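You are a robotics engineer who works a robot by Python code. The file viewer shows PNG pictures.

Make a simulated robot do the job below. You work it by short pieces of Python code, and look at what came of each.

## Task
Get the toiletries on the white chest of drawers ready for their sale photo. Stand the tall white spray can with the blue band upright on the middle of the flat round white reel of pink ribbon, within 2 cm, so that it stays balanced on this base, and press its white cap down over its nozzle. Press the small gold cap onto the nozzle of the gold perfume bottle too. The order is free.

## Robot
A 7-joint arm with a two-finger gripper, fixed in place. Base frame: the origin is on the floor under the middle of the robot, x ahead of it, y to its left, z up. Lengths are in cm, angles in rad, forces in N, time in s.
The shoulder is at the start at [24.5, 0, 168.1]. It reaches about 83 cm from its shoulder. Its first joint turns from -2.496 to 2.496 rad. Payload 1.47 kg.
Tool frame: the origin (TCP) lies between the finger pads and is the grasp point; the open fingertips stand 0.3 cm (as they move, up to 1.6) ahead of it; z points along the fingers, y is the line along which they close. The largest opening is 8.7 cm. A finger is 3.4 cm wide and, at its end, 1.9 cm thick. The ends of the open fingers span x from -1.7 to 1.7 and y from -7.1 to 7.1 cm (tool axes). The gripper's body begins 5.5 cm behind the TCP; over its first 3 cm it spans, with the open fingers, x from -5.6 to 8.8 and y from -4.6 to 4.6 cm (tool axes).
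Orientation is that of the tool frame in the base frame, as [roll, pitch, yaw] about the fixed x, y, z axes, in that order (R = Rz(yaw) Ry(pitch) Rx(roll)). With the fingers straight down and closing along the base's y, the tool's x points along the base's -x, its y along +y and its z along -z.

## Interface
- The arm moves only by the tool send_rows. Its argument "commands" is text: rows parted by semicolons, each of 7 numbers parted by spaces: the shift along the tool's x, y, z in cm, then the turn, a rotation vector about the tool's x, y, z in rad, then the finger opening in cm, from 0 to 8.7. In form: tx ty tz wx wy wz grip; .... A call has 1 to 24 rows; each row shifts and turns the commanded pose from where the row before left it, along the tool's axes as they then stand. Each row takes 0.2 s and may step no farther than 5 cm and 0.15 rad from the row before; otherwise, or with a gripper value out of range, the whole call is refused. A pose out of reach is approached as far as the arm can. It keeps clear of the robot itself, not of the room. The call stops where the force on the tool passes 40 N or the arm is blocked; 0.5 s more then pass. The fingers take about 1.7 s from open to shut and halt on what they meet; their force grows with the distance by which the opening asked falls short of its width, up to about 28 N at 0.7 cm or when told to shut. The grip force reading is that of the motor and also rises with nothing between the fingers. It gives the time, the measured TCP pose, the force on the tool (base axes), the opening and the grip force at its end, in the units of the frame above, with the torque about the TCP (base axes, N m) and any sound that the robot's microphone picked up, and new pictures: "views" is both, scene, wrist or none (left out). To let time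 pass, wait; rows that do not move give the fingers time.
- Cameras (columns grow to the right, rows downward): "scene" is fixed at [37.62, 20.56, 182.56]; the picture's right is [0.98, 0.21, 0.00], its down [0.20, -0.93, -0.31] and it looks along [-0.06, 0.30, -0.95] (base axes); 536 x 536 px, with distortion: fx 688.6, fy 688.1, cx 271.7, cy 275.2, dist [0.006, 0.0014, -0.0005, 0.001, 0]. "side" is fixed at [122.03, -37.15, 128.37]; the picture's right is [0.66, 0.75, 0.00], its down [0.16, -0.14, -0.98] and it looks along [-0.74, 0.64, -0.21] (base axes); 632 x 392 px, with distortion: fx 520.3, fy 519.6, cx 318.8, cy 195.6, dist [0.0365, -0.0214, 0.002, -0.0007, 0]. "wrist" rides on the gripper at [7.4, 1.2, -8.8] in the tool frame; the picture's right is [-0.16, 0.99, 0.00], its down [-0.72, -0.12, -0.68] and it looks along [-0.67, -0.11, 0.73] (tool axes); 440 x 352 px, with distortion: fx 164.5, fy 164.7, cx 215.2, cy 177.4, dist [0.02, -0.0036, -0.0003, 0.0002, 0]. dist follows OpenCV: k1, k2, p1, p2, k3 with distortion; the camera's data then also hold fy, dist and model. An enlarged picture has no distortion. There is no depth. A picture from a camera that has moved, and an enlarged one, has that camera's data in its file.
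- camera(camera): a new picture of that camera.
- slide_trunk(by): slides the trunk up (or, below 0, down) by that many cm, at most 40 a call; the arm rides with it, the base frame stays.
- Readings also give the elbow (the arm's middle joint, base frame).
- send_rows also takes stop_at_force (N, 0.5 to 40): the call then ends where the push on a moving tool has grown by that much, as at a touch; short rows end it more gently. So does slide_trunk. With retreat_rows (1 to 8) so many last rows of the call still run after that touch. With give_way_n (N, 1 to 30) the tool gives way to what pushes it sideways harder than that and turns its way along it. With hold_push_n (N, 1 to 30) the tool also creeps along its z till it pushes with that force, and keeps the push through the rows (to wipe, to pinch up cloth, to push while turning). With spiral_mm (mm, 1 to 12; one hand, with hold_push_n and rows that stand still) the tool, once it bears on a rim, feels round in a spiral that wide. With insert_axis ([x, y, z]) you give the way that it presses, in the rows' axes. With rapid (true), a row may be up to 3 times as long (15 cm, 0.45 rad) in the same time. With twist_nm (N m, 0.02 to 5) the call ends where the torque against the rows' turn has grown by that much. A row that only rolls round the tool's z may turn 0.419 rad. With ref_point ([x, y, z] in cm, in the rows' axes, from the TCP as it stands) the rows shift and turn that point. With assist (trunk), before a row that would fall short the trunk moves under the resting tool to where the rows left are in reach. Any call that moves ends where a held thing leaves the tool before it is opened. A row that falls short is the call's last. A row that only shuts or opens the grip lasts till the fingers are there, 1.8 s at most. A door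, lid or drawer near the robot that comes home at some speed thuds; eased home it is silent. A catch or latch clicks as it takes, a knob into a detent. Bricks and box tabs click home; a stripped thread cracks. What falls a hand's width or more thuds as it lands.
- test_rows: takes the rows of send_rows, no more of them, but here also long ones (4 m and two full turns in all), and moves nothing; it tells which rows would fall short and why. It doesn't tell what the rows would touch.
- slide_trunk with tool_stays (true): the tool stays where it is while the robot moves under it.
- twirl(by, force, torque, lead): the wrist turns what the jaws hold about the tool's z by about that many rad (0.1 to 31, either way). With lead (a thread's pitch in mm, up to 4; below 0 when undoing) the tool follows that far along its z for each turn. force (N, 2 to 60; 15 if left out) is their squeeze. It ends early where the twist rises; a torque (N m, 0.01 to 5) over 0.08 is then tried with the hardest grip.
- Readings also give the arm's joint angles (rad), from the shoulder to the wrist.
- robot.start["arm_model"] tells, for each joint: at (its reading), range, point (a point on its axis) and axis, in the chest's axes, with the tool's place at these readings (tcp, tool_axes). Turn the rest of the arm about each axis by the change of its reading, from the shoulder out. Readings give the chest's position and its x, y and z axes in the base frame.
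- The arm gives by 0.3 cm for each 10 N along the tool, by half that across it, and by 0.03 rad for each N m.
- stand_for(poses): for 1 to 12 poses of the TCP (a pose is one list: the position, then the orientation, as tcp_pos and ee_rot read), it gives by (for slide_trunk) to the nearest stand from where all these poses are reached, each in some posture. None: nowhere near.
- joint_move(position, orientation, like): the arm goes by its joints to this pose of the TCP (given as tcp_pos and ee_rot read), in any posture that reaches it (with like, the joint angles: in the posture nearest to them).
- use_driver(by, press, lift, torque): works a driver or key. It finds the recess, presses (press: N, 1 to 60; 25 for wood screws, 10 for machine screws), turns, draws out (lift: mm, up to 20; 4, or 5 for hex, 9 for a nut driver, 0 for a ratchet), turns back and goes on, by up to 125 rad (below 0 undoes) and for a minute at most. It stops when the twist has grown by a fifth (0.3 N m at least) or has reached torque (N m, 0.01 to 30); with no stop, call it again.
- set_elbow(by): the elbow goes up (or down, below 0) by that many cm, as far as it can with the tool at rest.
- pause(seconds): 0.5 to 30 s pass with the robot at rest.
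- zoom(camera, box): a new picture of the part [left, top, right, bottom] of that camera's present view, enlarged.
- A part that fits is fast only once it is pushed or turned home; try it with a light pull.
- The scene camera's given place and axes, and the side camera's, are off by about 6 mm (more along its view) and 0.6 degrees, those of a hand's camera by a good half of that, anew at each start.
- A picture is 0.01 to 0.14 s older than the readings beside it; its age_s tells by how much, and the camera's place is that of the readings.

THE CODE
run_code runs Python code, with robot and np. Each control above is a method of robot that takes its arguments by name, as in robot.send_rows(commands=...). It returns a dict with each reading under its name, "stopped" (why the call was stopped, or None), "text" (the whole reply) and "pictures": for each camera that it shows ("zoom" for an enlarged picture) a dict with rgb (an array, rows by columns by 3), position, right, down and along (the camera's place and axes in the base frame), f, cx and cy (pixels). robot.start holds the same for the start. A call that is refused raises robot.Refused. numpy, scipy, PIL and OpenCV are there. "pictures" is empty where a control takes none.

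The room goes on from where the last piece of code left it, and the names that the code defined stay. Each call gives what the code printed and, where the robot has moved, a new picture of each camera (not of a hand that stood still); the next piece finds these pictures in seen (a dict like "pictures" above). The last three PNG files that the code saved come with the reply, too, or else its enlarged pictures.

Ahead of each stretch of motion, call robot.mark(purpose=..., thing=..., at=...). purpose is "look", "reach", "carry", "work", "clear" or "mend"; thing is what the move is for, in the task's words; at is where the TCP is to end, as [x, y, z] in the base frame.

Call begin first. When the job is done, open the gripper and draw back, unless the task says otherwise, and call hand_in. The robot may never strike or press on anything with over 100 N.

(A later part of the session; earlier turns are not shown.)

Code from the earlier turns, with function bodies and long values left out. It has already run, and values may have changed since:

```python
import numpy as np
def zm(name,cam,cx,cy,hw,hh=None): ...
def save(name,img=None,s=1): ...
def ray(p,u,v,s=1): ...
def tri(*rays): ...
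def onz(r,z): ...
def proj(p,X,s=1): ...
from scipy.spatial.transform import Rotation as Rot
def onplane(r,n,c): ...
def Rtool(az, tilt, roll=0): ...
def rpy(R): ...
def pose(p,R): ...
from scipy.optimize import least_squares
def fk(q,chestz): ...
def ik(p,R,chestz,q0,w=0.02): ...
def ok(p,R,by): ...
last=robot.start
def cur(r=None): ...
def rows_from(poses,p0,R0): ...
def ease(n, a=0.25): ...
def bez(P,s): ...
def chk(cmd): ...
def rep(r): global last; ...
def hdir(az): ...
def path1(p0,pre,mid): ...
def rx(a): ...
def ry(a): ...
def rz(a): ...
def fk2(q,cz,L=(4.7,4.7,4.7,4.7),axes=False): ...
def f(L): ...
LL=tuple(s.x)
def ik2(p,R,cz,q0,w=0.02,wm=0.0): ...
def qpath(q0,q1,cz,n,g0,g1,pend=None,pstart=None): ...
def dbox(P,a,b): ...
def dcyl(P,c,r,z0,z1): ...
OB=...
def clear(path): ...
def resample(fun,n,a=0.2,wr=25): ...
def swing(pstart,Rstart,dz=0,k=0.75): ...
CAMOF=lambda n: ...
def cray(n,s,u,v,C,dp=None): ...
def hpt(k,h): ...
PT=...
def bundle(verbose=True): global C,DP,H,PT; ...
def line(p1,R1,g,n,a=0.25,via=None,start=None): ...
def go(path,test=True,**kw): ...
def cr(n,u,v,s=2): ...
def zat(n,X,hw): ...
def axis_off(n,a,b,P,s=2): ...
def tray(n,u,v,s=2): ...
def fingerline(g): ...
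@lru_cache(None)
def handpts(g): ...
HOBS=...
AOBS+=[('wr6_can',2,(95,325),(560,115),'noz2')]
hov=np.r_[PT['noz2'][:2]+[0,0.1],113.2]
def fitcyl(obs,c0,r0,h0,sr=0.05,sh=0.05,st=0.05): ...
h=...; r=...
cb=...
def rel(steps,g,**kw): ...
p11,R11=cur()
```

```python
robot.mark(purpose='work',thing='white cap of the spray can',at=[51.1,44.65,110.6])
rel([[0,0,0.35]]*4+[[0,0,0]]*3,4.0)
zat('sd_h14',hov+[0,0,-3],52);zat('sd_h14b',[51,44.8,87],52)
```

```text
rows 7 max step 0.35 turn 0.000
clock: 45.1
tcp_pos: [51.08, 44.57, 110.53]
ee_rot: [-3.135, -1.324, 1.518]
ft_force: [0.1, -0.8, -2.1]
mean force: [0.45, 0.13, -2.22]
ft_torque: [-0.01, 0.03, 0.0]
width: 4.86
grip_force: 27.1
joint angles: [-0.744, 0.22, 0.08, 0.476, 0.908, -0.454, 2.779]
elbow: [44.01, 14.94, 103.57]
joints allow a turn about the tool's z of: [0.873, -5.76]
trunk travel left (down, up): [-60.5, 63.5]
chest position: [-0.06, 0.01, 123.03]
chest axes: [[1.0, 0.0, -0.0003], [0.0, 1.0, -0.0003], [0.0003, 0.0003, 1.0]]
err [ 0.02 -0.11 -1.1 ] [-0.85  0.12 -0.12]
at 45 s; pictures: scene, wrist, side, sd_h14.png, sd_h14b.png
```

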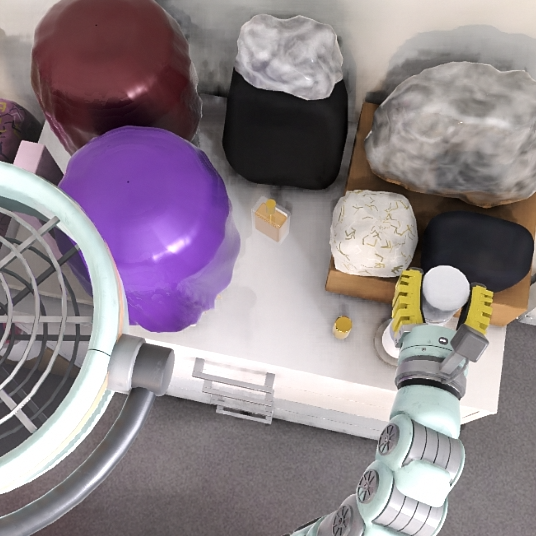

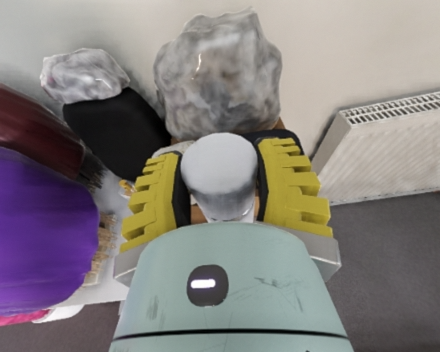

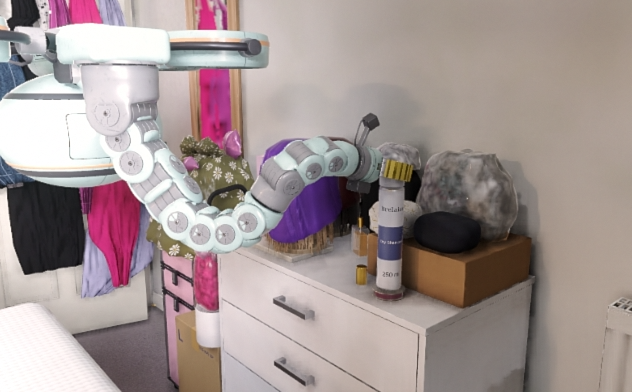

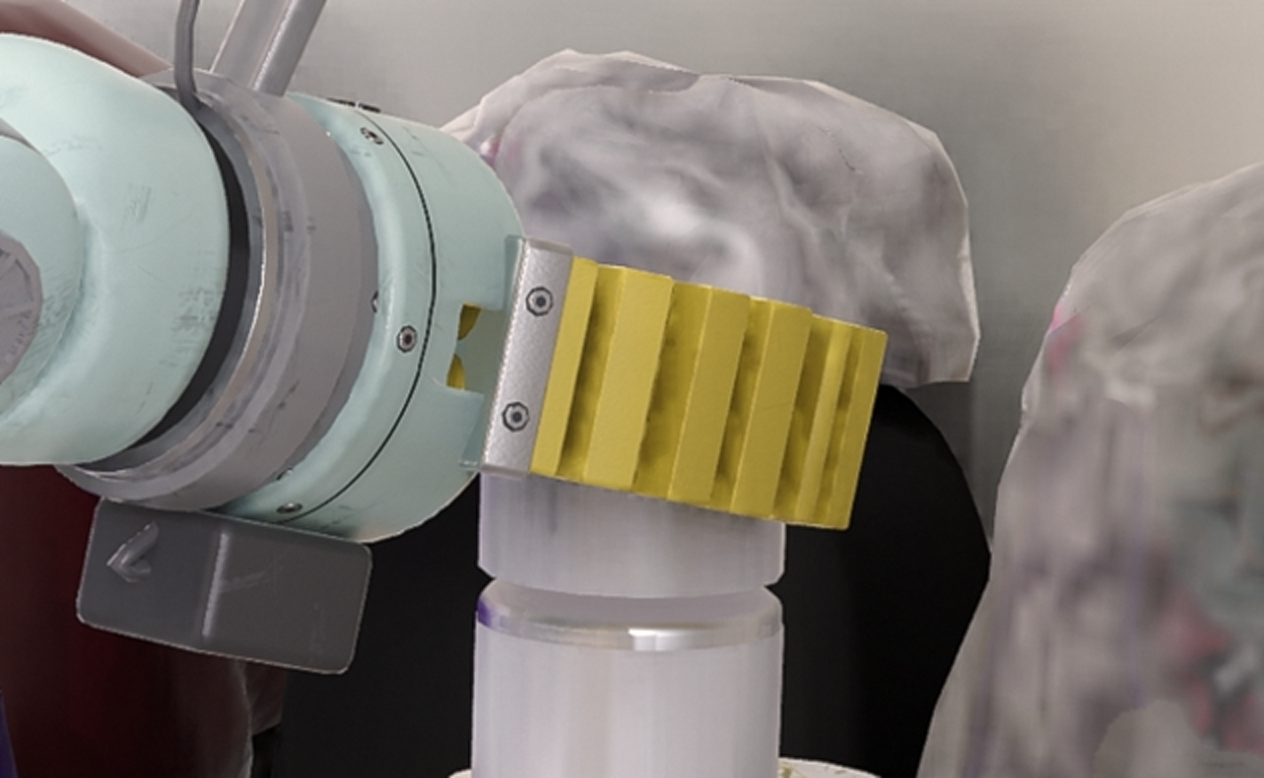

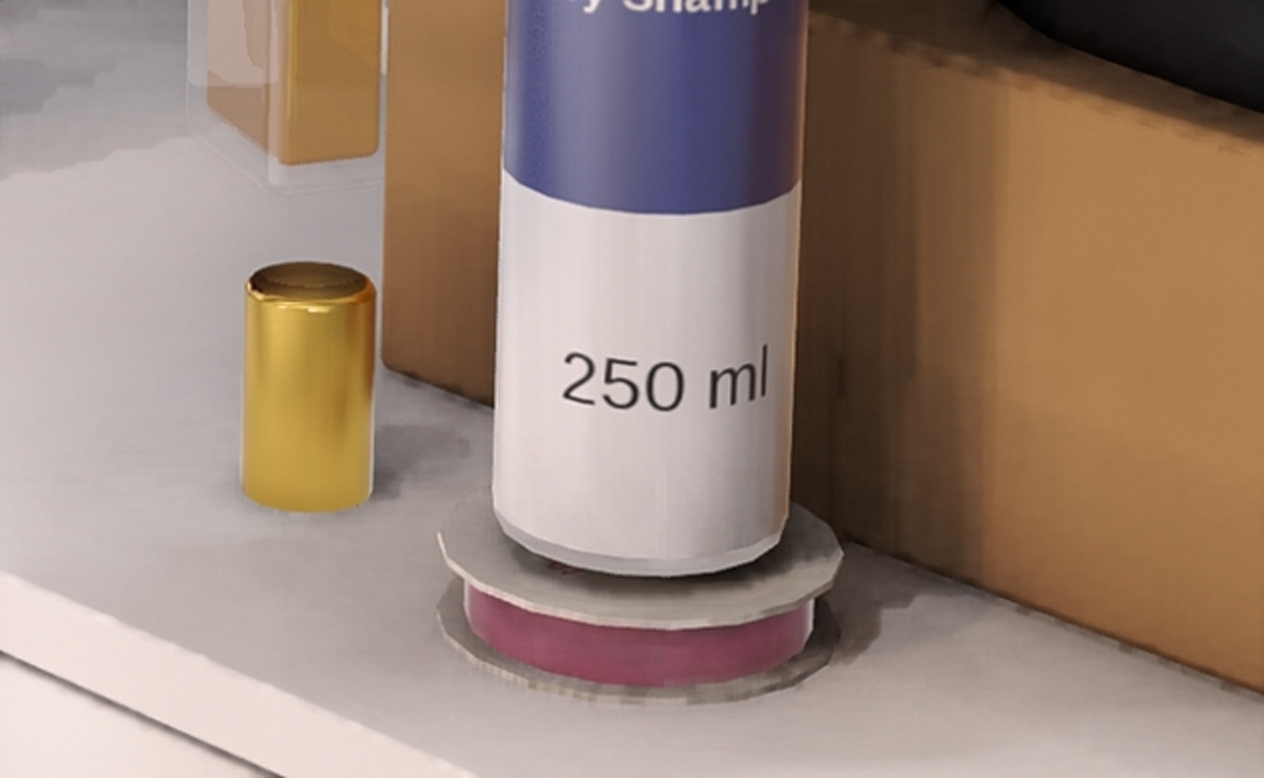

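```python
robot.mark(purpose='carry',thing='tall white spray can',at=[51.1,44.62,110.15])
rel([[0.01,0.02,-0.2],[0.01,0.02,-0.15],[0,0,-0.1],[0,0,-0.08],[0,0,0],[0,0,0]],4.0,views='none')
assert last['mean force'][2]>-1.0
canxy=PT['noz2'][:2];OB['can']=lambda P:dcyl(P,canxy,2.63,84.6,111.5);OB.pop('white')
Rg=Rtool(88,76);gg=np.r_[PT['gold'][:2],86.25];preg=gg-hdir(88)*5
p15,R15=cur();top=preg+[0,0,13.4];rv=Rot.from_matrix(Rg@R15.T).as_rotvec()
pa=[(p15,R15,6.2)]+resample(lambda s:(bez([p15,p15+[0,-5,0.3],p15+[0.5,-8.5,0],p15+[-4,-8,-4],top],s),Rot.from_rotvec(rv*s).as_matrix()@R15,6.2 if s<0.6 else 3.9),14)
for x in pa: print(x[0],x[2],end=' ');clear([x])
clear([(preg+[0,0,h],Rg,3.9) for h in np.linspace(0,13,14)]);clear([(preg+(gg-preg)*s,Rg,3.9) for s in np.linspace(0,1,7)])
assert min(OB['can'](p+handpts(g)@R.T).min() for p,R,g in pa[4:])>1.0
robot.mark(purpose='clear',thing='white cap of the spray can',at=top.tolist())
r=go(pa)
if r and r['stopped'] is None:
    zat('wr16_perf',PT['noz_perf'],40);zat('wr16_gold',PT['gold'],40)
    robot.mark(purpose='reach',thing='small gold cap',at=gg.tolist())
    rep(robot.slide_trunk(by=round(86.3-cur()[0][2],2)))
    zat('wr17_gold',PT['gold']-[0,0,1.5],70);zat('sc_h17',preg+[0,0,0],65);zat('sd_h17',preg,80)
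```

```text
rows 6 max step 0.20 turn 0.000
clock: 46.4
tcp_pos: [51.07, 44.56, 110.24]
ee_rot: [-3.137, -1.324, 1.519]
ft_force: [-0.7, -0.4, 3.0]
mean force: [0.11, -0.39, 1.03]
ft_torque: [-0.02, 0.06, 0.03]
width: 4.86
grip_force: 26.7
joint angles: [-0.742, 0.216, 0.08, 0.475, 0.911, -0.45, 2.766]
elbow: [44.12, 14.81, 103.25]
joints allow a turn about the tool's z of: [0.873, -5.76]
trunk travel left (down, up): [-60.5, 63.5]
chest position: [-0.03, 0.04, 123.03]
chest axes: [[1.0, 0.0, 0.0002], [0.0, 1.0, 0.0001], [-0.0002, -0.0001, 1.0]]
err [-0.03 -0.05  0.24] [-0.   -0.03 -0.05]
[ 51.07  44.56 110.24] 6.2 {'can': (0.6, 0)}
[ 51.07  44.03 110.27] 6.2 {'can': (0.7, 0)}
[ 51.08  42.91 110.31] 6.2 {'can': (0.8, 0)}
[ 51.05  41.29 110.27] 6.2 {'can': (1.0, 0)}
[ 50.85  39.7  110.  ] 6.2 {'can': (1.8, 0)}
[ 50.28  38.36 109.31] 6.2 {'can': (2.5, 0)}
[ 49.34  37.64 108.22] 6.2 {'can': (2.7, 0)}
[ 48.29  37.45 107.01] 3.9 {'can': (2.2, 0)}
[ 47.23  37.56 105.78] 3.9 {'can': (1.9, 0)}
[ 46.2   37.84 104.56] 3.9 {'can': (1.7, 0)}
[ 45.2   38.24 103.34] 3.9 {'can': (1.6, 0)}
[ 44.24  38.72 102.12] 3.9 {'can': (1.6, 0)}
[ 43.32  39.27 100.89] 3.9 {'pouch': (7.8, 0), 'can': (1.9, 0)}
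[ 42.7   39.67 100.05] 3.9 {'pouch': (7.3, 0), 'can': (2.2, 0)}
[42.42 39.87 99.65] 3.9 {'pouch': (7.1, 0), 'can': (2.4, 0)}
{'chest': (1.0, 0), 'box': (7.9, 0), 'pouch': (7.1, 6), 'gold': (2.0, 0), 'reel': (1.7, 0), 'can': (2.4, 0)}
{'chest': (0.4, 6), 'box': (2.9, 6), 'pouch': (6.1, 6), 'gold': (0.5, 4), 'reel': (0.3, 6), 'can': (1.2, 6)}
rows 15 max step 1.63 turn 0.002
clock: 50.2
tcp_pos: [42.39, 40.01, 99.53]
ee_rot: [3.14, -1.325, 1.528]
ft_force: [-0.5, 0.3, -0.8]
ft_torque: [-0.01, 0.0, -0.02]
width: 4.0
grip_force: 4.4
joint angles: [-0.808, 0.023, 0.073, 0.565, 0.841, -0.379, 2.674]
elbow: [34.82, 8.03, 95.17]
joints allow a turn about the tool's z of: [1.222, -6.283]
trunk travel left (down, up): [-60.5, 63.5]
chest position: [-0.04, 0.03, 123.05]
chest axes: [[1.0, 0.0, -0.0001], [0.0, 1.0, 0.0], [0.0001, 0.0, 1.0]]
err [-0.03  0.14 -0.12] [-0.08 -0.02 -0.54]
clock: 52.4
tcp_pos: [42.33, 39.95, 86.47]
ee_rot: [3.14, -1.325, 1.528]
ft_force: [-0.7, -0.2, -0.2]
ft_torque: [0.0, 0.03, -0.06]
width: 4.0
grip_force: 4.7
joint angles: [-0.808, 0.024, 0.075, 0.565, 0.841, -0.379, 2.681]
elbow: [34.74, 7.87, 82.1]
trunk travel left (down, up): [-47.3, 76.7]
chest position: [0.03, -0.12, 109.84]
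chest axes: [[1.0, 0.0, 0.0001], [0.0, 1.0, 0.0], [-0.0001, 0.0, 1.0]]
at 52 s; pictures: scene, wrist, side, wr17_gold.png, sc_h17.png, sd_h17.png
```

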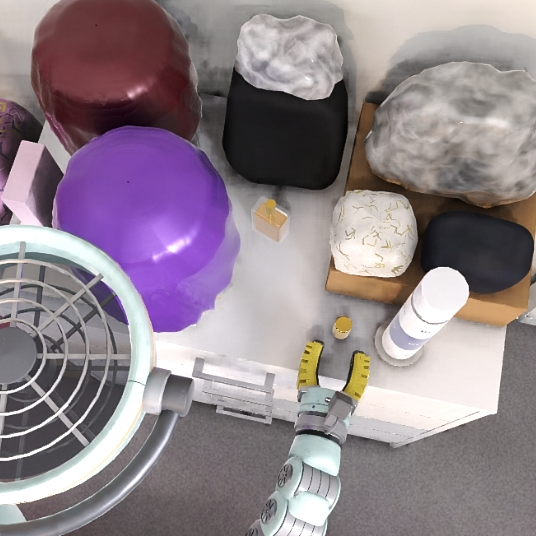

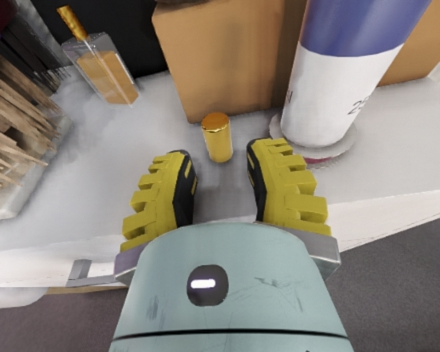

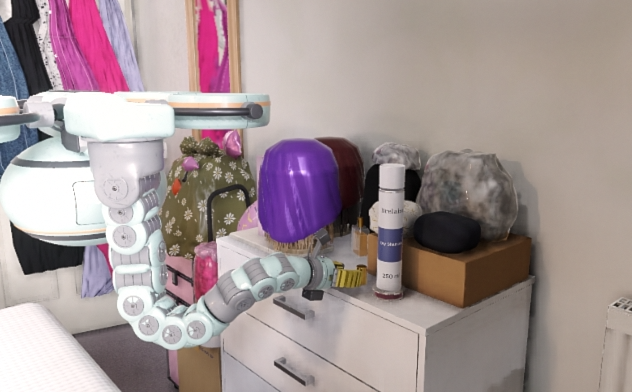

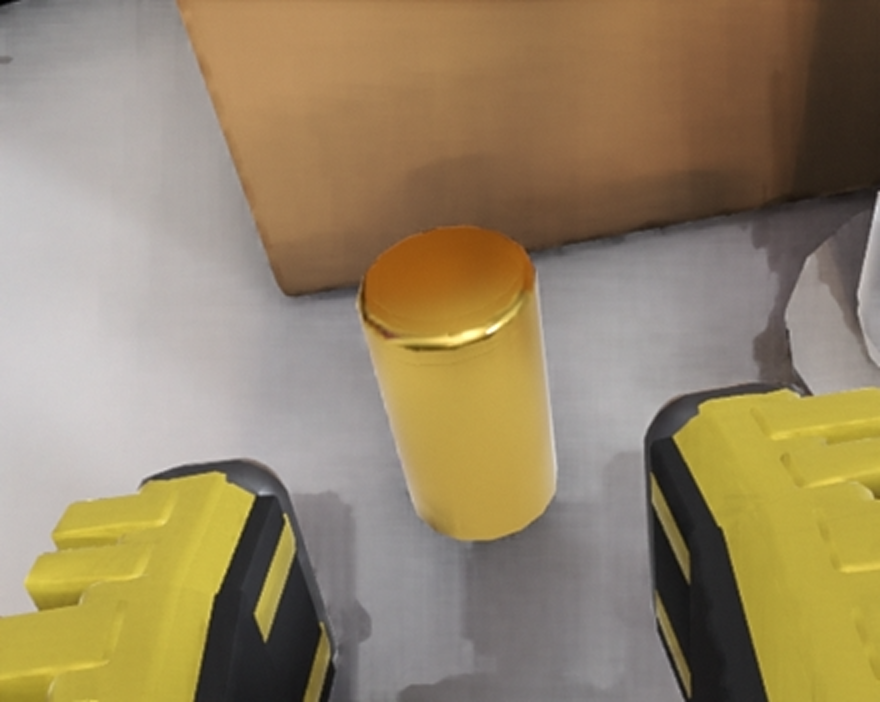

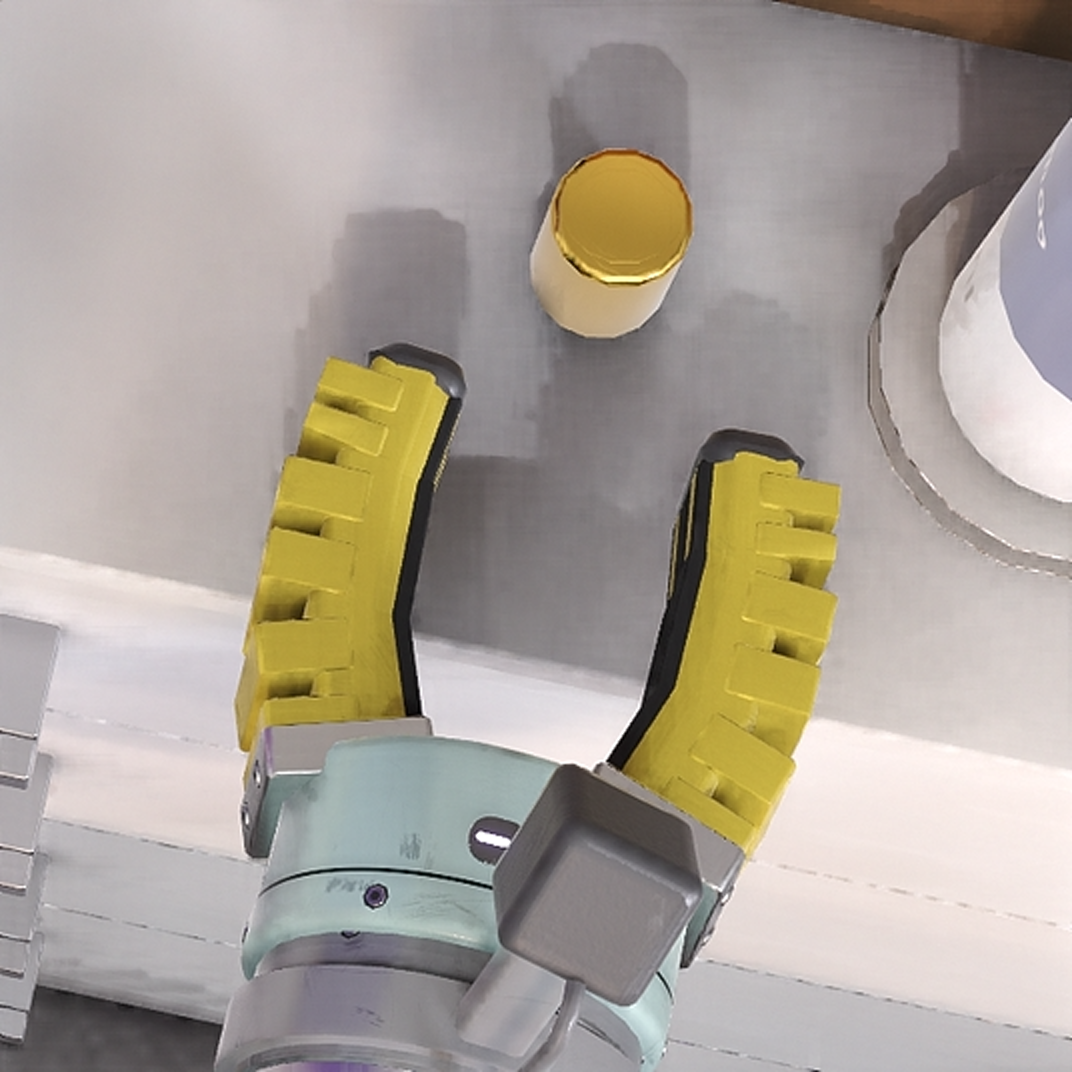

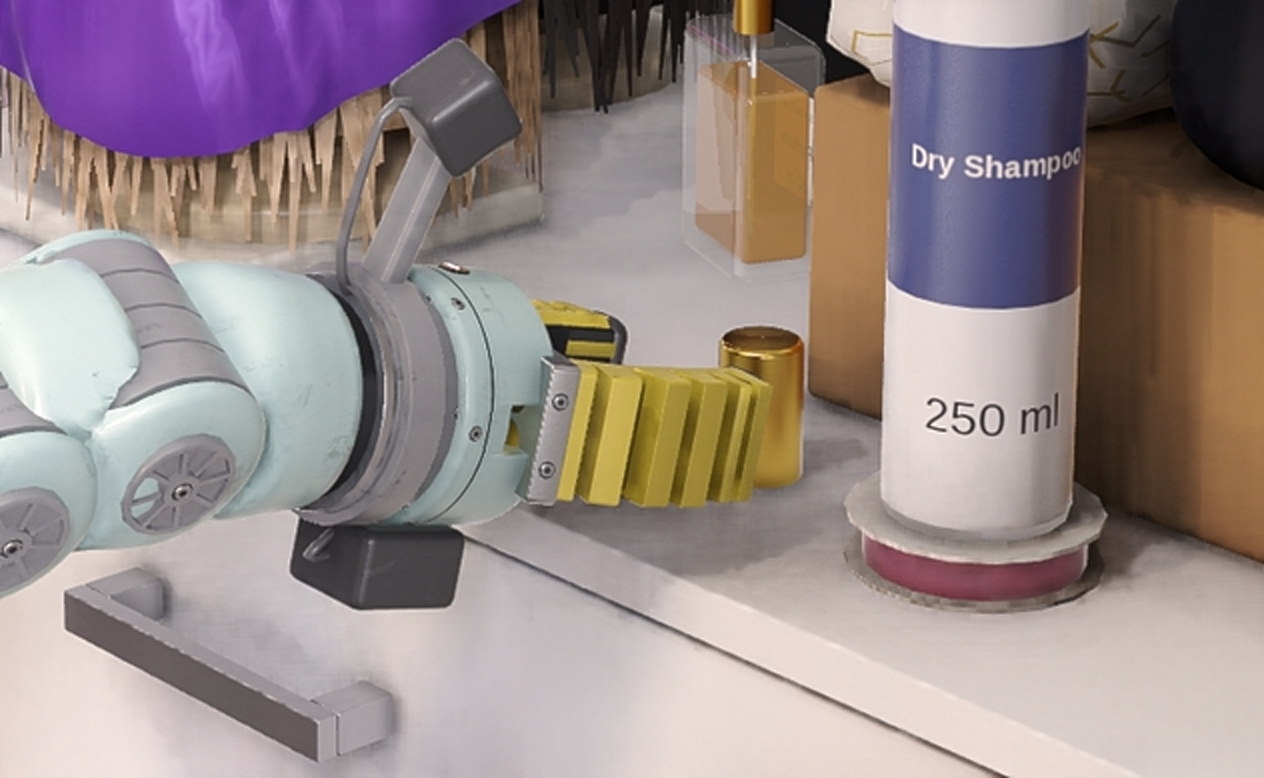

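```python
HOBS+=[('sd_h17',2,561,401,('f',1,1)),('sd_h17',2,546,470,('f',-1,1)),('sc_h17',2,375,895,('b',330)),('sd_h17',2,458,304,('b',30)),('sd_h17',2,475,434,('b',90))]
AOBS+=[('wr17_gold',2,(360,315),(538,285),'gold'),('wr17_gold',2,(411,500),(556,465),'gold')]
bundle(False)
print('tips mid',[ (onplane(tray('sc_h17',450,399),[1,0,0],1.5)+onplane(tray('sc_h17',712,462),[1,0,0],1.5))/2,(onplane(tray('wr17_gold',255,494),[1,0,0],1.5)+onplane(tray('wr17_gold',673,437),[1,0,0],1.5))/2])
cg,ag,rg,hg=fitcyl([('sc_gold','top',[(218,350),(249,352),(279,365),(301,388),(313,420),(312,450),(187,360),(163,380)]),('sc_gold','bot',[(121,495),(131,535),(152,558),(180,572),(210,575),(242,567),(268,548)]),('sd_caps','side',[(147,115),(145,300),(279,118),(276,300)]),('sd_caps','bot',[(210,331),(165,323),(255,326)]),('wr17_gold','bot',[(478,541),(440,532),(520,530),(548,508)]),('wr17_gold','side',[(360,315),(538,285),(411,500),(556,465)])],np.r_[PT['gold'][:2],83.05],1.22,3.95,0.2,0.3)
Rg=Rtool(88,74.5);gg=np.r_[PT['gold'][:2]+[0,-0.1],86.3]
pa=line(gg,Rg,3.9,7);clear(pa)
go(pa+[(gg,Rg,3.9),(gg,Rg,1.3),(gg,Rg,1.3)],stop_at_force=6)
zat('sc_h18',gg+[0,-1,0],45);zat('sd_h18',gg+[0,-2,0],55);zat('wr18',gg+[0,0,0],70)
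```

```text
cost 138.3847021106402 H [ 0.94  3.81 -6.97  3.47 -8.99] [0.02 0.02 0.05 0.03 0.05]
scene [-0.59 -0.11 -0.33] [-0.29 -0.26  0.09]
side [-0.47  0.52 -0.29] [0.2  0.12 0.13]
wrist [ 0.31 -0.39 -0.14] [-0.22 -0.05  0.38]
gold [42.55 44.87 87.16] +- [0.04 0.08 0.08]
noz2 [ 51.06  44.73 109.09] +- [0.05 0.07 0.06]
noz_can [ 31.87  42.06 107.49] +- [0.05 0.07 0.07]
noz_perf [29.16 57.98 93.78] +- [0.07 0.1  0.11]
reel [51.04 44.66 84.62] +- [0.05 0.07 0.07]
white [60.99 44.41 87.5 ] +- [0.04 0.07 0.06]
zero [51.02 45.76 84.65] +- [0.04 0.07 0.07]
rib7 [ 1.79  4.81 -4.94] +- [0.06 0.03 0.06]
tip7 [1.49 4.37 0.31] +- [0.08 0.03 0.07]
pose 0.0 [-0.02 -0.01  0.04] [0.01 0.02 0.  ]
pose 6.0 [ 0.   -0.   -0.03] [ 0.02  0.01 -0.01]
pose 11.3 [ 0.03 -0.07  0.02] [-0.02  0.05  0.01]
pose 19.5 [-0.05  0.08 -0.01] [ 0.    0.   -0.02]
pose 25.4 [-0.03 -0.02 -0.01] [-0.01 -0.01  0.02]
pose 27.8 [-0.05 -0.07 -0.01] [ 0.02 -0.03 -0.07]
pose 52.4 [ 0.12  0.08 -0.  ] [0.01 0.03 0.11]
tips mid [array([1.5, 0.1, 0.6]), array([1.5 , 0.03, 0.6 ])]
bottom [42.52 44.85 83.03] +- [0.01 0.01 0.01] tilt deg [0.09 0.21] +- [0.17 0.33] r,h [1.25 3.99] rms 1.46
{'chest': (0.6, 6), 'box': (3.0, 6), 'pouch': (6.1, 6), 'gold': (0.4, 4), 'reel': (0.3, 6), 'can': (1.3, 6)}
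rows 10 max step 0.82 turn 0.005
clock: 56.8
tcp_pos: [42.53, 44.7, 86.18]
ee_rot: [-3.125, -1.298, 1.525]
ft_force: [0.0, -0.6, 0.7]
mean force: [-0.09, -0.13, 0.04]
ft_torque: [0.01, 0.01, -0.01]
width: 1.84
grip_force: 22.0
joint angles: [-0.906, 0.079, 0.009, 0.513, 0.689, -0.38, 2.637]
elbow: [34.95, 13.13, 82.87]
joints allow a turn about the tool's z of: [1.047, -6.109]
trunk travel left (down, up): [-47.3, 76.7]
chest position: [0.07, 0.02, 109.75]
chest axes: [[1.0, 0.0, 0.0001], [0.0, 1.0, 0.0], [-0.0001, 0.0, 1.0]]
err [-0.02 -0.07 -0.12] [-0.12  0.26  0.29]
at 57 s; pictures: scene, wrist, side, sc_h18.png, sd_h18.png, wr18.png
```

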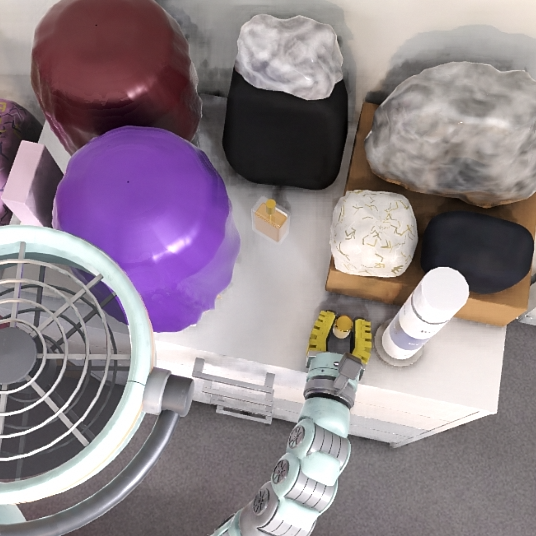

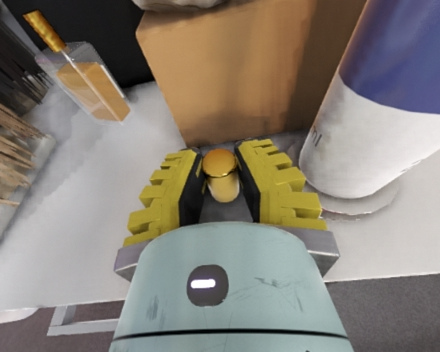

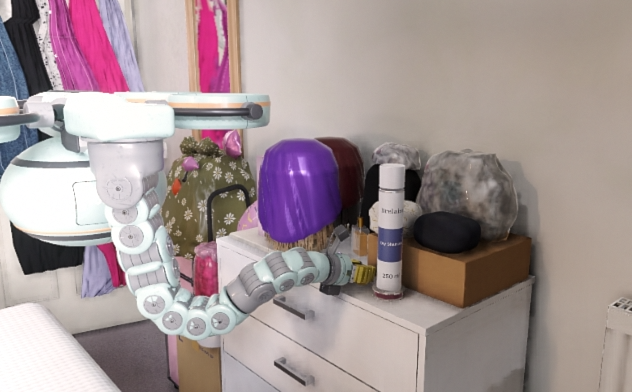

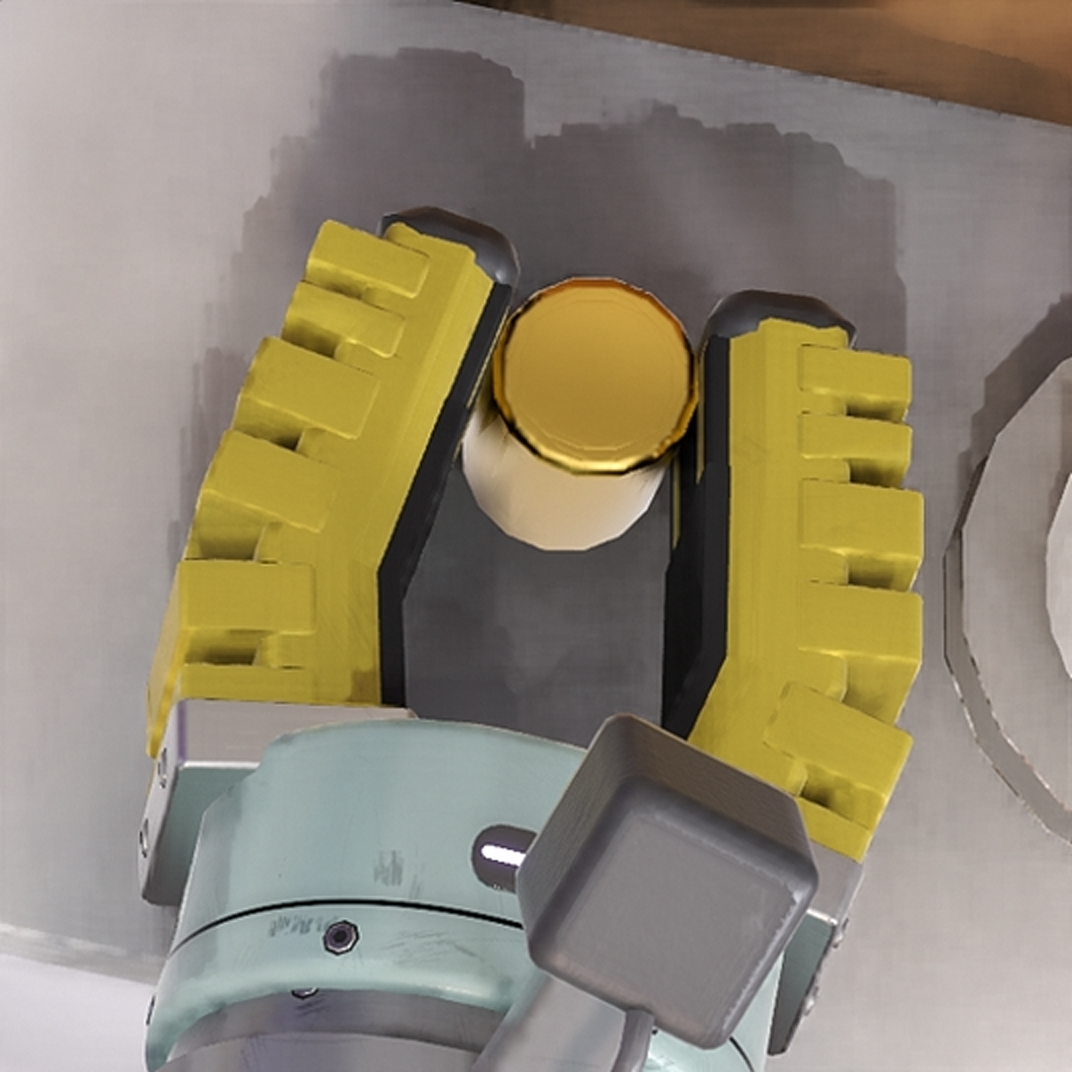

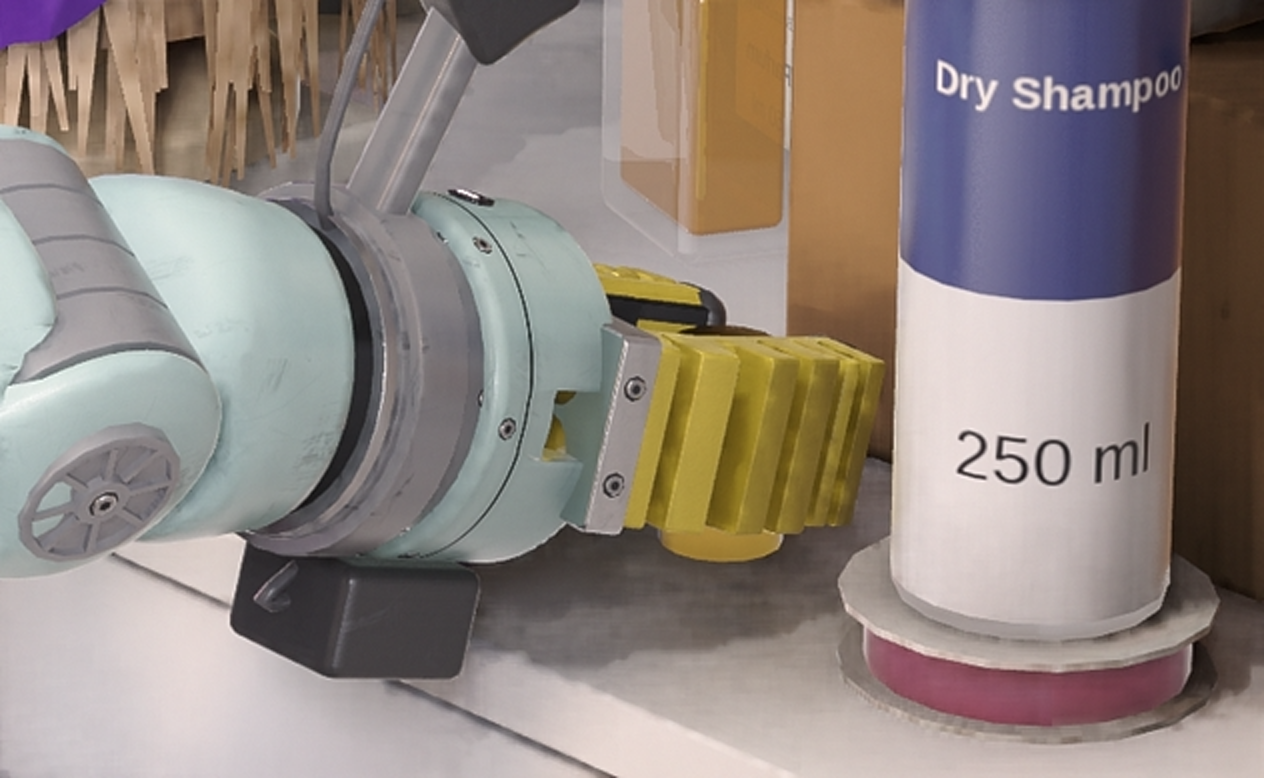

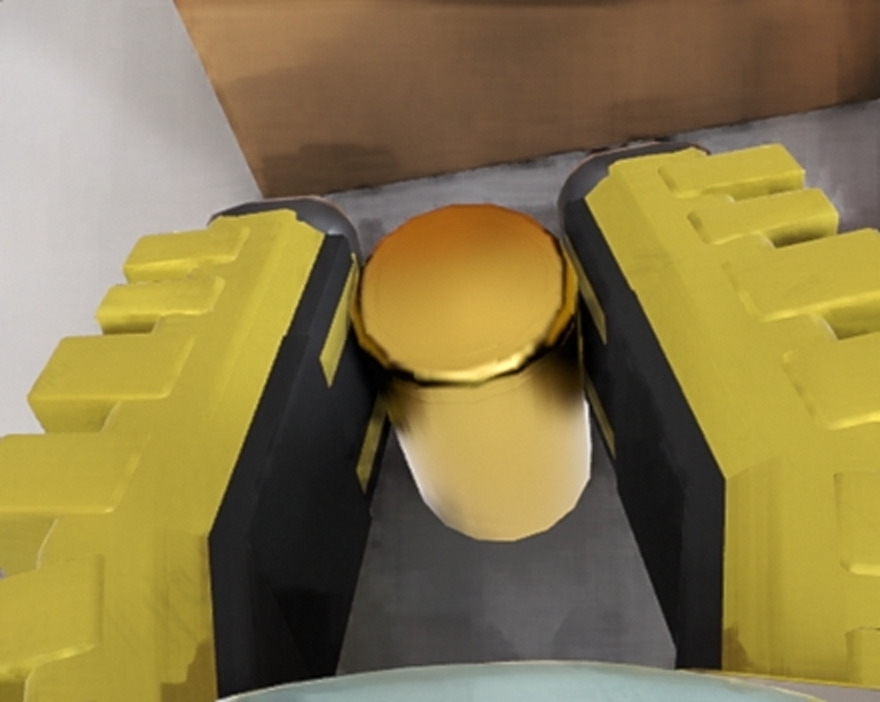

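```python
o,_=cr('sc_clut',345,545)
azs=[np.degrees(np.arctan2(*cr('sc_clut',u,v)[1][[1,0]])) for u,v in [(210,200),(280,315),(305,400),(325,470),(345,545),(330,620),(312,700),(248,795)]];print(o,np.round(azs,1))
aw=min(azs);nw=hdir(aw-90)
ppts=np.array([onz(cr('sc_clut',u,v),96.5) for u,v in [(712,645),(700,590),(688,540),(695,460),(710,400),(750,350)]]);print(ppts)
OB['pouch']=lambda P:np.minimum(dbox(P,[38.3,52.5,93],[65,62,101]),dbox(P,[39.3,49.9,93],[65,62,101]))
OB['box']=lambda P:dbox(P,[38.9,50.7,82],[66.1,78,93.1]);OB['wig']=lambda P:dcyl(P,[15.3,48.3],11.8,82,113)
OB.pop('gold',None)
p18,R18=cur();capT=R18.T@(np.r_[42.52,44.85,83.03]-p18)
for az in (112,115,118,121):
    Rp=rz(np.radians(az-88.3))@R18;g=PT['noz_perf']-[0,0,2.5]-Rp@capT
    P=g+handpts(2.0)@Rp.T;print(az,g,'wig plane %.1f'%((P-o)@nw).min(),end=' ');clear([(g,Rp,2.0)])
Rp=rz(np.radians(117-88.3))@R18;hovp=PT['noz_perf']+[0,0,0.9]-Rp@capT
def fun(s):
    p=bez([p18,p18+[0,-0.3,6],[36,43.5,98],hovp-hdir(117)*8+[0,0,1.2],hovp],s)
    w=np.clip((s-0.08)/0.75,0,1);w=w*w*(3-2*w)
    return p,rz(np.radians(117-88.3)*w)@R18,0.0
pa=resample(fun,20)
for x in pa: print(x[0],end=' ');clear([(x[0],x[1],2.0)])
cmd=rows_from(pa+[(hovp-[0,0,2],Rp,0),(hovp-[0,0,4.5],Rp,0)],p18,R18);chk(cmd);print(robot.test_rows(commands=cmd)['text'])
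q=np.array(last['joint angles'])
for p,R,g in pa+[(hovp-[0,0,3.5],Rp,0)]:
    q,e=ik2(p,R,109.75,q);pts=fk2(q,109.75,LL)[2][:-1]
    print(q,'%.2f'%e,{k:round(float(OB[k](pts).min()),1) for k in ('chest','wig','can','pouch')})
```

```text
[ 37.03  20.45 182.23] [113.4 111.  110.4 109.8 109.2 110.8 112.9 119.4]
[[39.68 49.61 96.5 ]
 [38.91 51.48 96.5 ]
 [38.17 53.2  96.5 ]
 [37.86 56.18 96.5 ]
 [37.95 58.53 96.5 ]
 [38.99 60.72 96.5 ]]
112 [29.23 57.85 94.43] wig plane 0.5 {'chest': (7.8, 0), 'box': (3.5, 0), 'pouch': (2.6, 0), 'wig': (0.1, 0), 'bag': (3.3, 0), 'perf': (1.0, 0)}
115 [29.23 57.85 94.43] wig plane 0.6 {'chest': (7.8, 0), 'box': (3.3, 0), 'pouch': (2.1, 0), 'wig': (0.3, 0), 'bag': (3.2, 0), 'perf': (1.0, 0), 'can': (7.8, 0)}
118 [29.24 57.86 94.43] wig plane 0.7 {'chest': (7.8, 0), 'box': (3.0, 0), 'pouch': (1.4, 0), 'wig': (0.4, 0), 'bag': (3.1, 0), 'perf': (1.0, 0), 'can': (7.1, 0)}
121 [29.25 57.86 94.43] wig plane 0.9 {'chest': (7.8, 0), 'box': (2.6, 0), 'pouch': (0.9, 0), 'wig': (0.6, 0), 'bag': (3.1, 0), 'perf': (1.0, 0), 'can': (6.4, 0)}
[42.51 44.67 86.67] {'chest': (0.8, 0), 'box': (2.8, 0), 'pouch': (5.8, 0), 'reel': (1.2, 0), 'can': (1.9, 0)}
[42.4  44.62 87.6 ] {'chest': (1.3, 0), 'box': (2.9, 0), 'pouch': (5.0, 0), 'reel': (1.8, 0), 'can': (2.0, 0)}
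[42.06 44.56 88.93] {'chest': (2.5, 0), 'box': (3.0, 0), 'pouch': (3.8, 0), 'reel': (3.0, 0), 'can': (2.3, 0)}
[41.42 44.56 90.48] {'chest': (4.0, 0), 'box': (3.0, 0), 'pouch': (2.8, 0), 'reel': (4.7, 0), 'can': (2.9, 0)}
[40.68 44.65 91.81] {'chest': (5.3, 0), 'box': (2.8, 0), 'pouch': (2.1, 0), 'reel': (6.2, 0), 'can': (3.5, 0)}
[39.89 44.84 92.95] {'chest': (6.3, 0), 'box': (2.6, 0), 'pouch': (1.7, 0), 'reel': (7.6, 0), 'can': (4.1, 0)}
[39.08 45.14 93.93] {'chest': (7.3, 0), 'box': (2.6, 0), 'pouch': (1.3, 0), 'can': (4.7, 0)}
[38.26 45.55 94.8 ] {'box': (2.3, 0), 'pouch': (0.8, 0), 'wig': (7.5, 0), 'can': (5.3, 0)}
[37.43 46.06 95.57] {'box': (1.9, 0), 'pouch': (0.2, 0), 'wig': (6.7, 0), 'can': (5.8, 0)}
[36.59 46.7  96.24] {'box': (1.4, 0), 'pouch': (0.4, 0), 'wig': (5.8, 0), 'can': (6.4, 0)}
[35.74 47.48 96.82] {'box': (1.9, 0), 'pouch': (0.5, 0), 'wig': (4.9, 0), 'perf': (7.7, 0), 'can': (6.7, 0)}
[34.88 48.4  97.31] {'box': (2.6, 0), 'pouch': (0.6, 0), 'wig': (4.0, 0), 'perf': (7.0, 0), 'can': (7.2, 0)}
[34.   49.5  97.71] {'box': (3.2, 0), 'pouch': (0.5, 0), 'wig': (3.2, 0), 'perf': (6.4, 0), 'can': (7.1, 0)}
[33.1  50.78 98.  ] {'box': (3.8, 0), 'pouch': (0.6, 0), 'wig': (2.4, 0), 'perf': (5.7, 0), 'can': (6.5, 0)}
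[32.2  52.23 98.17] {'box': (4.3, 0), 'pouch': (0.9, 0), 'wig': (1.7, 0), 'perf': (5.1, 0), 'can': (6.3, 0)}
[31.33 53.79 98.21] {'box': (4.4, 0), 'pouch': (1.1, 0), 'wig': (1.2, 0), 'bag': (7.2, 0), 'perf': (4.7, 0), 'can': (6.4, 0)}
[30.5  55.37 98.14] {'box': (4.0, 0), 'pouch': (1.3, 0), 'wig': (0.7, 0), 'bag': (5.6, 0), 'perf': (4.5, 0), 'can': (6.5, 0)}
[29.88 56.59 98.01] {'box': (4.2, 0), 'pouch': (1.6, 0), 'wig': (0.5, 0), 'bag': (4.4, 0), 'perf': (4.4, 0), 'can': (6.8, 0)}
[29.46 57.42 97.9 ] {'box': (4.2, 0), 'pouch': (1.7, 0), 'wig': (0.4, 0), 'bag': (3.6, 0), 'perf': (4.3, 0), 'can': (7.1, 0)}
[29.24 57.86 97.83] {'box': (4.2, 0), 'pouch': (1.6, 0), 'wig': (0.4, 0), 'bag': (3.2, 0), 'perf': (4.3, 0), 'can': (7.3, 0)}
rows 22 max step 2.50 turn 0.051
every row is in reach
[-0.91  0.08  0.01  0.52  0.69 -0.39  2.66] 0.00 {'chest': 8.5, 'wig': 19.2, 'can': 12.2, 'pouch': 17.3}
[-0.91  0.08  0.01  0.53  0.67 -0.4   2.69] 0.00 {'chest': 9.3, 'wig': 19.1, 'can': 12.3, 'pouch': 17.2}
[-0.91  0.09  0.01  0.54  0.66 -0.42  2.73] 0.00 {'chest': 10.5, 'wig': 18.9, 'can': 12.5, 'pouch': 17.1}
[-0.91  0.1   0.02  0.55  0.67 -0.44  2.77] 0.00 {'chest': 11.9, 'wig': 18.6, 'can': 12.8, 'pouch': 17.1}
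[-0.91  0.11  0.02  0.56  0.7  -0.46  2.79] 0.00 {'chest': 13.0, 'wig': 18.3, 'can': 12.9, 'pouch': 17.0}
[-0.9   0.12  0.01  0.56  0.74 -0.47  2.79] 0.00 {'chest': 14.0, 'wig': 17.9, 'can': 12.9, 'pouch': 16.8}
[-0.9   0.14  0.01  0.55  0.78 -0.49  2.79] 0.00 {'chest': 14.9, 'wig': 17.5, 'can': 12.8, 'pouch': 16.4}
[-0.9   0.15  0.01  0.55  0.82 -0.5   2.78] 0.00 {'chest': 15.6, 'wig': 17.1, 'can': 12.6, 'pouch': 16.0}
[-0.9   0.17  0.    0.54  0.86 -0.51  2.76] 0.00 {'chest': 16.2, 'wig': 16.6, 'can': 12.3, 'pouch': 15.3}
[-0.91  0.18 -0.01  0.52  0.88 -0.51  2.74] 0.00 {'chest': 16.7, 'wig': 16.0, 'can': 12.0, 'pouch': 14.5}
[-0.92  0.2  -0.01  0.51  0.91 -0.52  2.72] 0.00 {'chest': 17.2, 'wig': 15.3, 'can': 11.6, 'pouch': 13.6}
[-0.94  0.21 -0.02  0.49  0.92 -0.52  2.69] 0.00 {'chest': 17.6, 'wig': 14.5, 'can': 11.3, 'pouch': 12.5}
[-0.96  0.23 -0.02  0.47  0.93 -0.51  2.66] 0.00 {'chest': 18.0, 'wig': 13.6, 'can': 11.1, 'pouch': 11.2}
[-0.98  0.25 -0.03  0.45  0.92 -0.51  2.63] 0.00 {'chest': 17.7, 'wig': 12.5, 'can': 11.0, 'pouch': 9.8}
[-1.02  0.26 -0.04  0.43  0.9  -0.5   2.6 ] 0.00 {'chest': 17.1, 'wig': 11.4, 'can': 11.0, 'pouch': 8.4}
[-1.05  0.28 -0.04  0.41  0.87 -0.48  2.58] 0.00 {'chest': 16.4, 'wig': 10.2, 'can': 10.9, 'pouch': 7.1}
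[-1.09  0.29 -0.04  0.39  0.84 -0.47  2.56] 0.00 {'chest': 15.9, 'wig': 9.0, 'can': 10.9, 'pouch': 6.1}
[-1.11  0.3  -0.04  0.37  0.82 -0.45  2.54] 0.00 {'chest': 15.6, 'wig': 8.3, 'can': 11.1, 'pouch': 5.6}
[-1.13  0.31 -0.05  0.35  0.81 -0.44  2.53] 0.00 {'chest': 15.4, 'wig': 7.8, 'can': 11.3, 'pouch': 5.4}
[-1.14  0.31 -0.05  0.35  0.8  -0.43  2.52] 0.00 {'chest': 15.3, 'wig': 7.5, 'can': 11.5, 'pouch': 5.3}
[-1.13  0.29 -0.05  0.34  0.82 -0.41  2.43] 0.00 {'chest': 14.0, 'wig': 7.5, 'can': 11.5, 'pouch': 5.3}
at 57 s; pictures: scene, wrist, side
```

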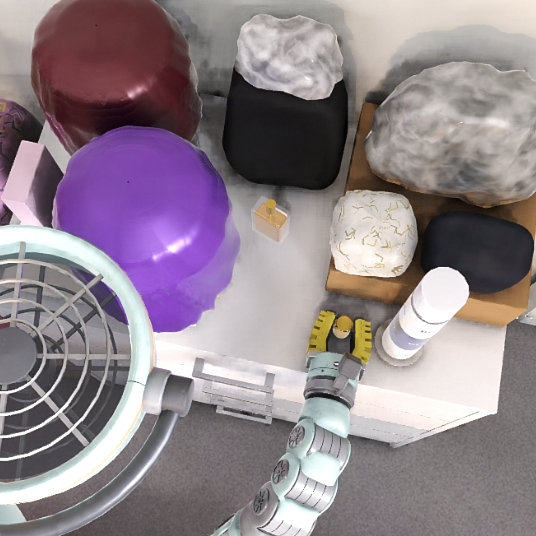

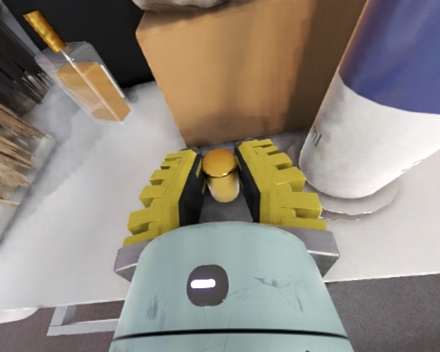

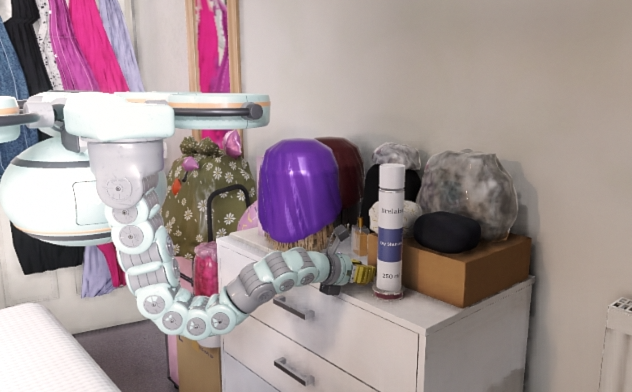

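```python
ent=hovp-hdir(116)*6+[0,0,0.2]
def fun(s):
    p=bez([p18,p18+[0,-0.6,6],[37.5,41.5,96],ent-hdir(105)*6.5+[0,0,0.3],ent],s)
    w=np.clip((s-0.08)/0.85,0,1);w=w*w*(3-2*w)
    return p,rz(np.radians(117-88.3)*w)@R18,0.0
pa=resample(fun,17)
for x in pa: print(x[0],end=' ');clear([(x[0],x[1],2.0)])
assert min(OB[k](p+handpts(2.0)@R.T).min() for p,R,g in pa for k in ('pouch','box','can','wig'))>1.1
robot.mark(purpose='carry',thing='small gold cap',at=hovp.tolist())
go(pa)
zat('sc_h19',ent+[-1,0,0],55);zat('sd_h19',ent+[0,0,-2],55);zat('wr19',ent+[0,0,0],70)
```

```text
[42.52 44.64 86.71] {'chest': (0.9, 0), 'box': (2.9, 0), 'pouch': (5.8, 0), 'reel': (1.2, 0), 'can': (1.9, 0)}
[42.4  44.49 87.76] {'chest': (1.5, 0), 'box': (3.0, 0), 'pouch': (4.9, 0), 'reel': (1.9, 0), 'can': (2.0, 0)}
[42.01 44.23 89.27] {'chest': (3.0, 0), 'box': (3.3, 0), 'pouch': (3.8, 0), 'reel': (3.4, 0), 'can': (2.4, 0)}
[41.36 43.96 90.78] {'chest': (4.5, 0), 'box': (3.6, 0), 'pouch': (3.1, 0), 'reel': (5.0, 0), 'can': (3.1, 0)}
[40.58 43.8  92.05] {'chest': (5.7, 0), 'box': (3.7, 0), 'pouch': (2.9, 0), 'reel': (6.5, 0), 'can': (3.8, 0)}
[39.76 43.76 93.13] {'chest': (6.7, 0), 'box': (3.7, 0), 'pouch': (2.8, 0), 'reel': (7.8, 0), 'can': (4.4, 0)}
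[38.9  43.85 94.06] {'chest': (7.6, 0), 'box': (3.8, 0), 'pouch': (2.6, 0), 'can': (5.1, 0)}
[38.04 44.09 94.88] {'box': (3.6, 0), 'pouch': (2.2, 0), 'wig': (7.6, 0), 'can': (5.7, 0)}
[37.16 44.48 95.6 ] {'box': (3.4, 0), 'pouch': (1.8, 0), 'wig': (6.7, 0), 'can': (6.3, 0)}
[36.28 45.04 96.24] {'box': (3.0, 0), 'pouch': (1.8, 0), 'wig': (5.7, 0), 'can': (6.9, 0)}
[35.41 45.79 96.81] {'box': (2.9, 0), 'pouch': (1.9, 0), 'wig': (4.7, 0), 'can': (7.3, 0)}
[34.55 46.76 97.29] {'box': (3.3, 0), 'pouch': (1.8, 0), 'wig': (3.8, 0), 'can': (7.6, 0)}
[33.71 47.99 97.67] {'box': (3.5, 0), 'pouch': (1.6, 0), 'wig': (2.9, 0), 'perf': (7.5, 0)}
[32.93 49.47 97.93] {'box': (3.9, 0), 'pouch': (1.3, 0), 'wig': (2.1, 0), 'perf': (6.3, 0), 'can': (7.2, 0)}
[32.34 50.93 98.04] {'box': (4.1, 0), 'pouch': (1.2, 0), 'wig': (1.7, 0), 'perf': (5.4, 0), 'can': (6.8, 0)}
[32.01 51.95 98.05] {'box': (4.2, 0), 'pouch': (1.1, 0), 'wig': (1.5, 0), 'perf': (5.0, 0), 'can': (6.6, 0)}
[31.87 52.46 98.03] {'box': (4.3, 0), 'pouch': (1.1, 0), 'wig': (1.4, 0), 'perf': (4.8, 0), 'can': (6.5, 0)}
Traceback (most recent call last):
  File "code37", line 9, in <module>
    assert min(OB[k](p+handpts(2.0)@R.T).min() for p,R,g in pa for k in ('pouch','box','can','wig'))>1.1
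           ^^^^^^^^^^^^^^^^^^^^^^^^^^^^^^^^^^^^^^^^^^^^^^^^^^^^^^^^^^^^^^^^^^^^^^^^^^^^^^^^^^^^^^^^^^^^^
AssertionError
at 57 s; pictures: none, as the robot has not moved
```

```python
ent=hovp-hdir(114)*6+[0,0,0.2]
pa=resample(fun,17);clear([(p,R,2.0) for p,R,g in pa])
assert min(OB[k](p+handpts(2.0)@R.T).min() for p,R,g in pa for k in ('pouch','box','can','wig'))>1.1
robot.mark(purpose='carry',thing='small gold cap',at=hovp.tolist())
go(pa)
zat('sc_h19',ent+[-1,0,0],55);zat('sd_h19',ent+[0,0,-2],55);zat('wr19',ent+[0,0,0],70)
```

```text
{'chest': (0.9, 0), 'box': (2.9, 0), 'pouch': (1.3, 16), 'wig': (1.2, 16), 'reel': (1.2, 0), 'perf': (4.8, 16), 'can': (1.9, 0)}
rows 17 max step 1.69 turn 0.054
clock: 60.6
tcp_pos: [31.55, 52.5, 98.15]
ee_rot: [3.128, -1.296, 2.055]
ft_force: [0.4, 0.3, 0.2]
ft_torque: [0.01, 0.0, -0.02]
width: 1.49
grip_force: 30.2
joint angles: [-0.925, 0.257, -0.168, 0.428, 0.717, -0.52, 2.522]
elbow: [36.11, 23.88, 92.29]
joints allow a turn about the tool's z of: [0.698, -5.585]
trunk travel left (down, up): [-47.3, 76.7]
chest position: [0.02, 0.02, 109.88]
chest axes: [[1.0, 0.0, 0.0], [0.0, 1.0, 0.0001], [0.0, -0.0001, 1.0]]
err [-0.13  0.12  0.12] [ 0.11 -0.47  0.  ]
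at 61 s; pictures: scene, wrist, side, sc_h19.png, sd_h19.png, wr19.png
```

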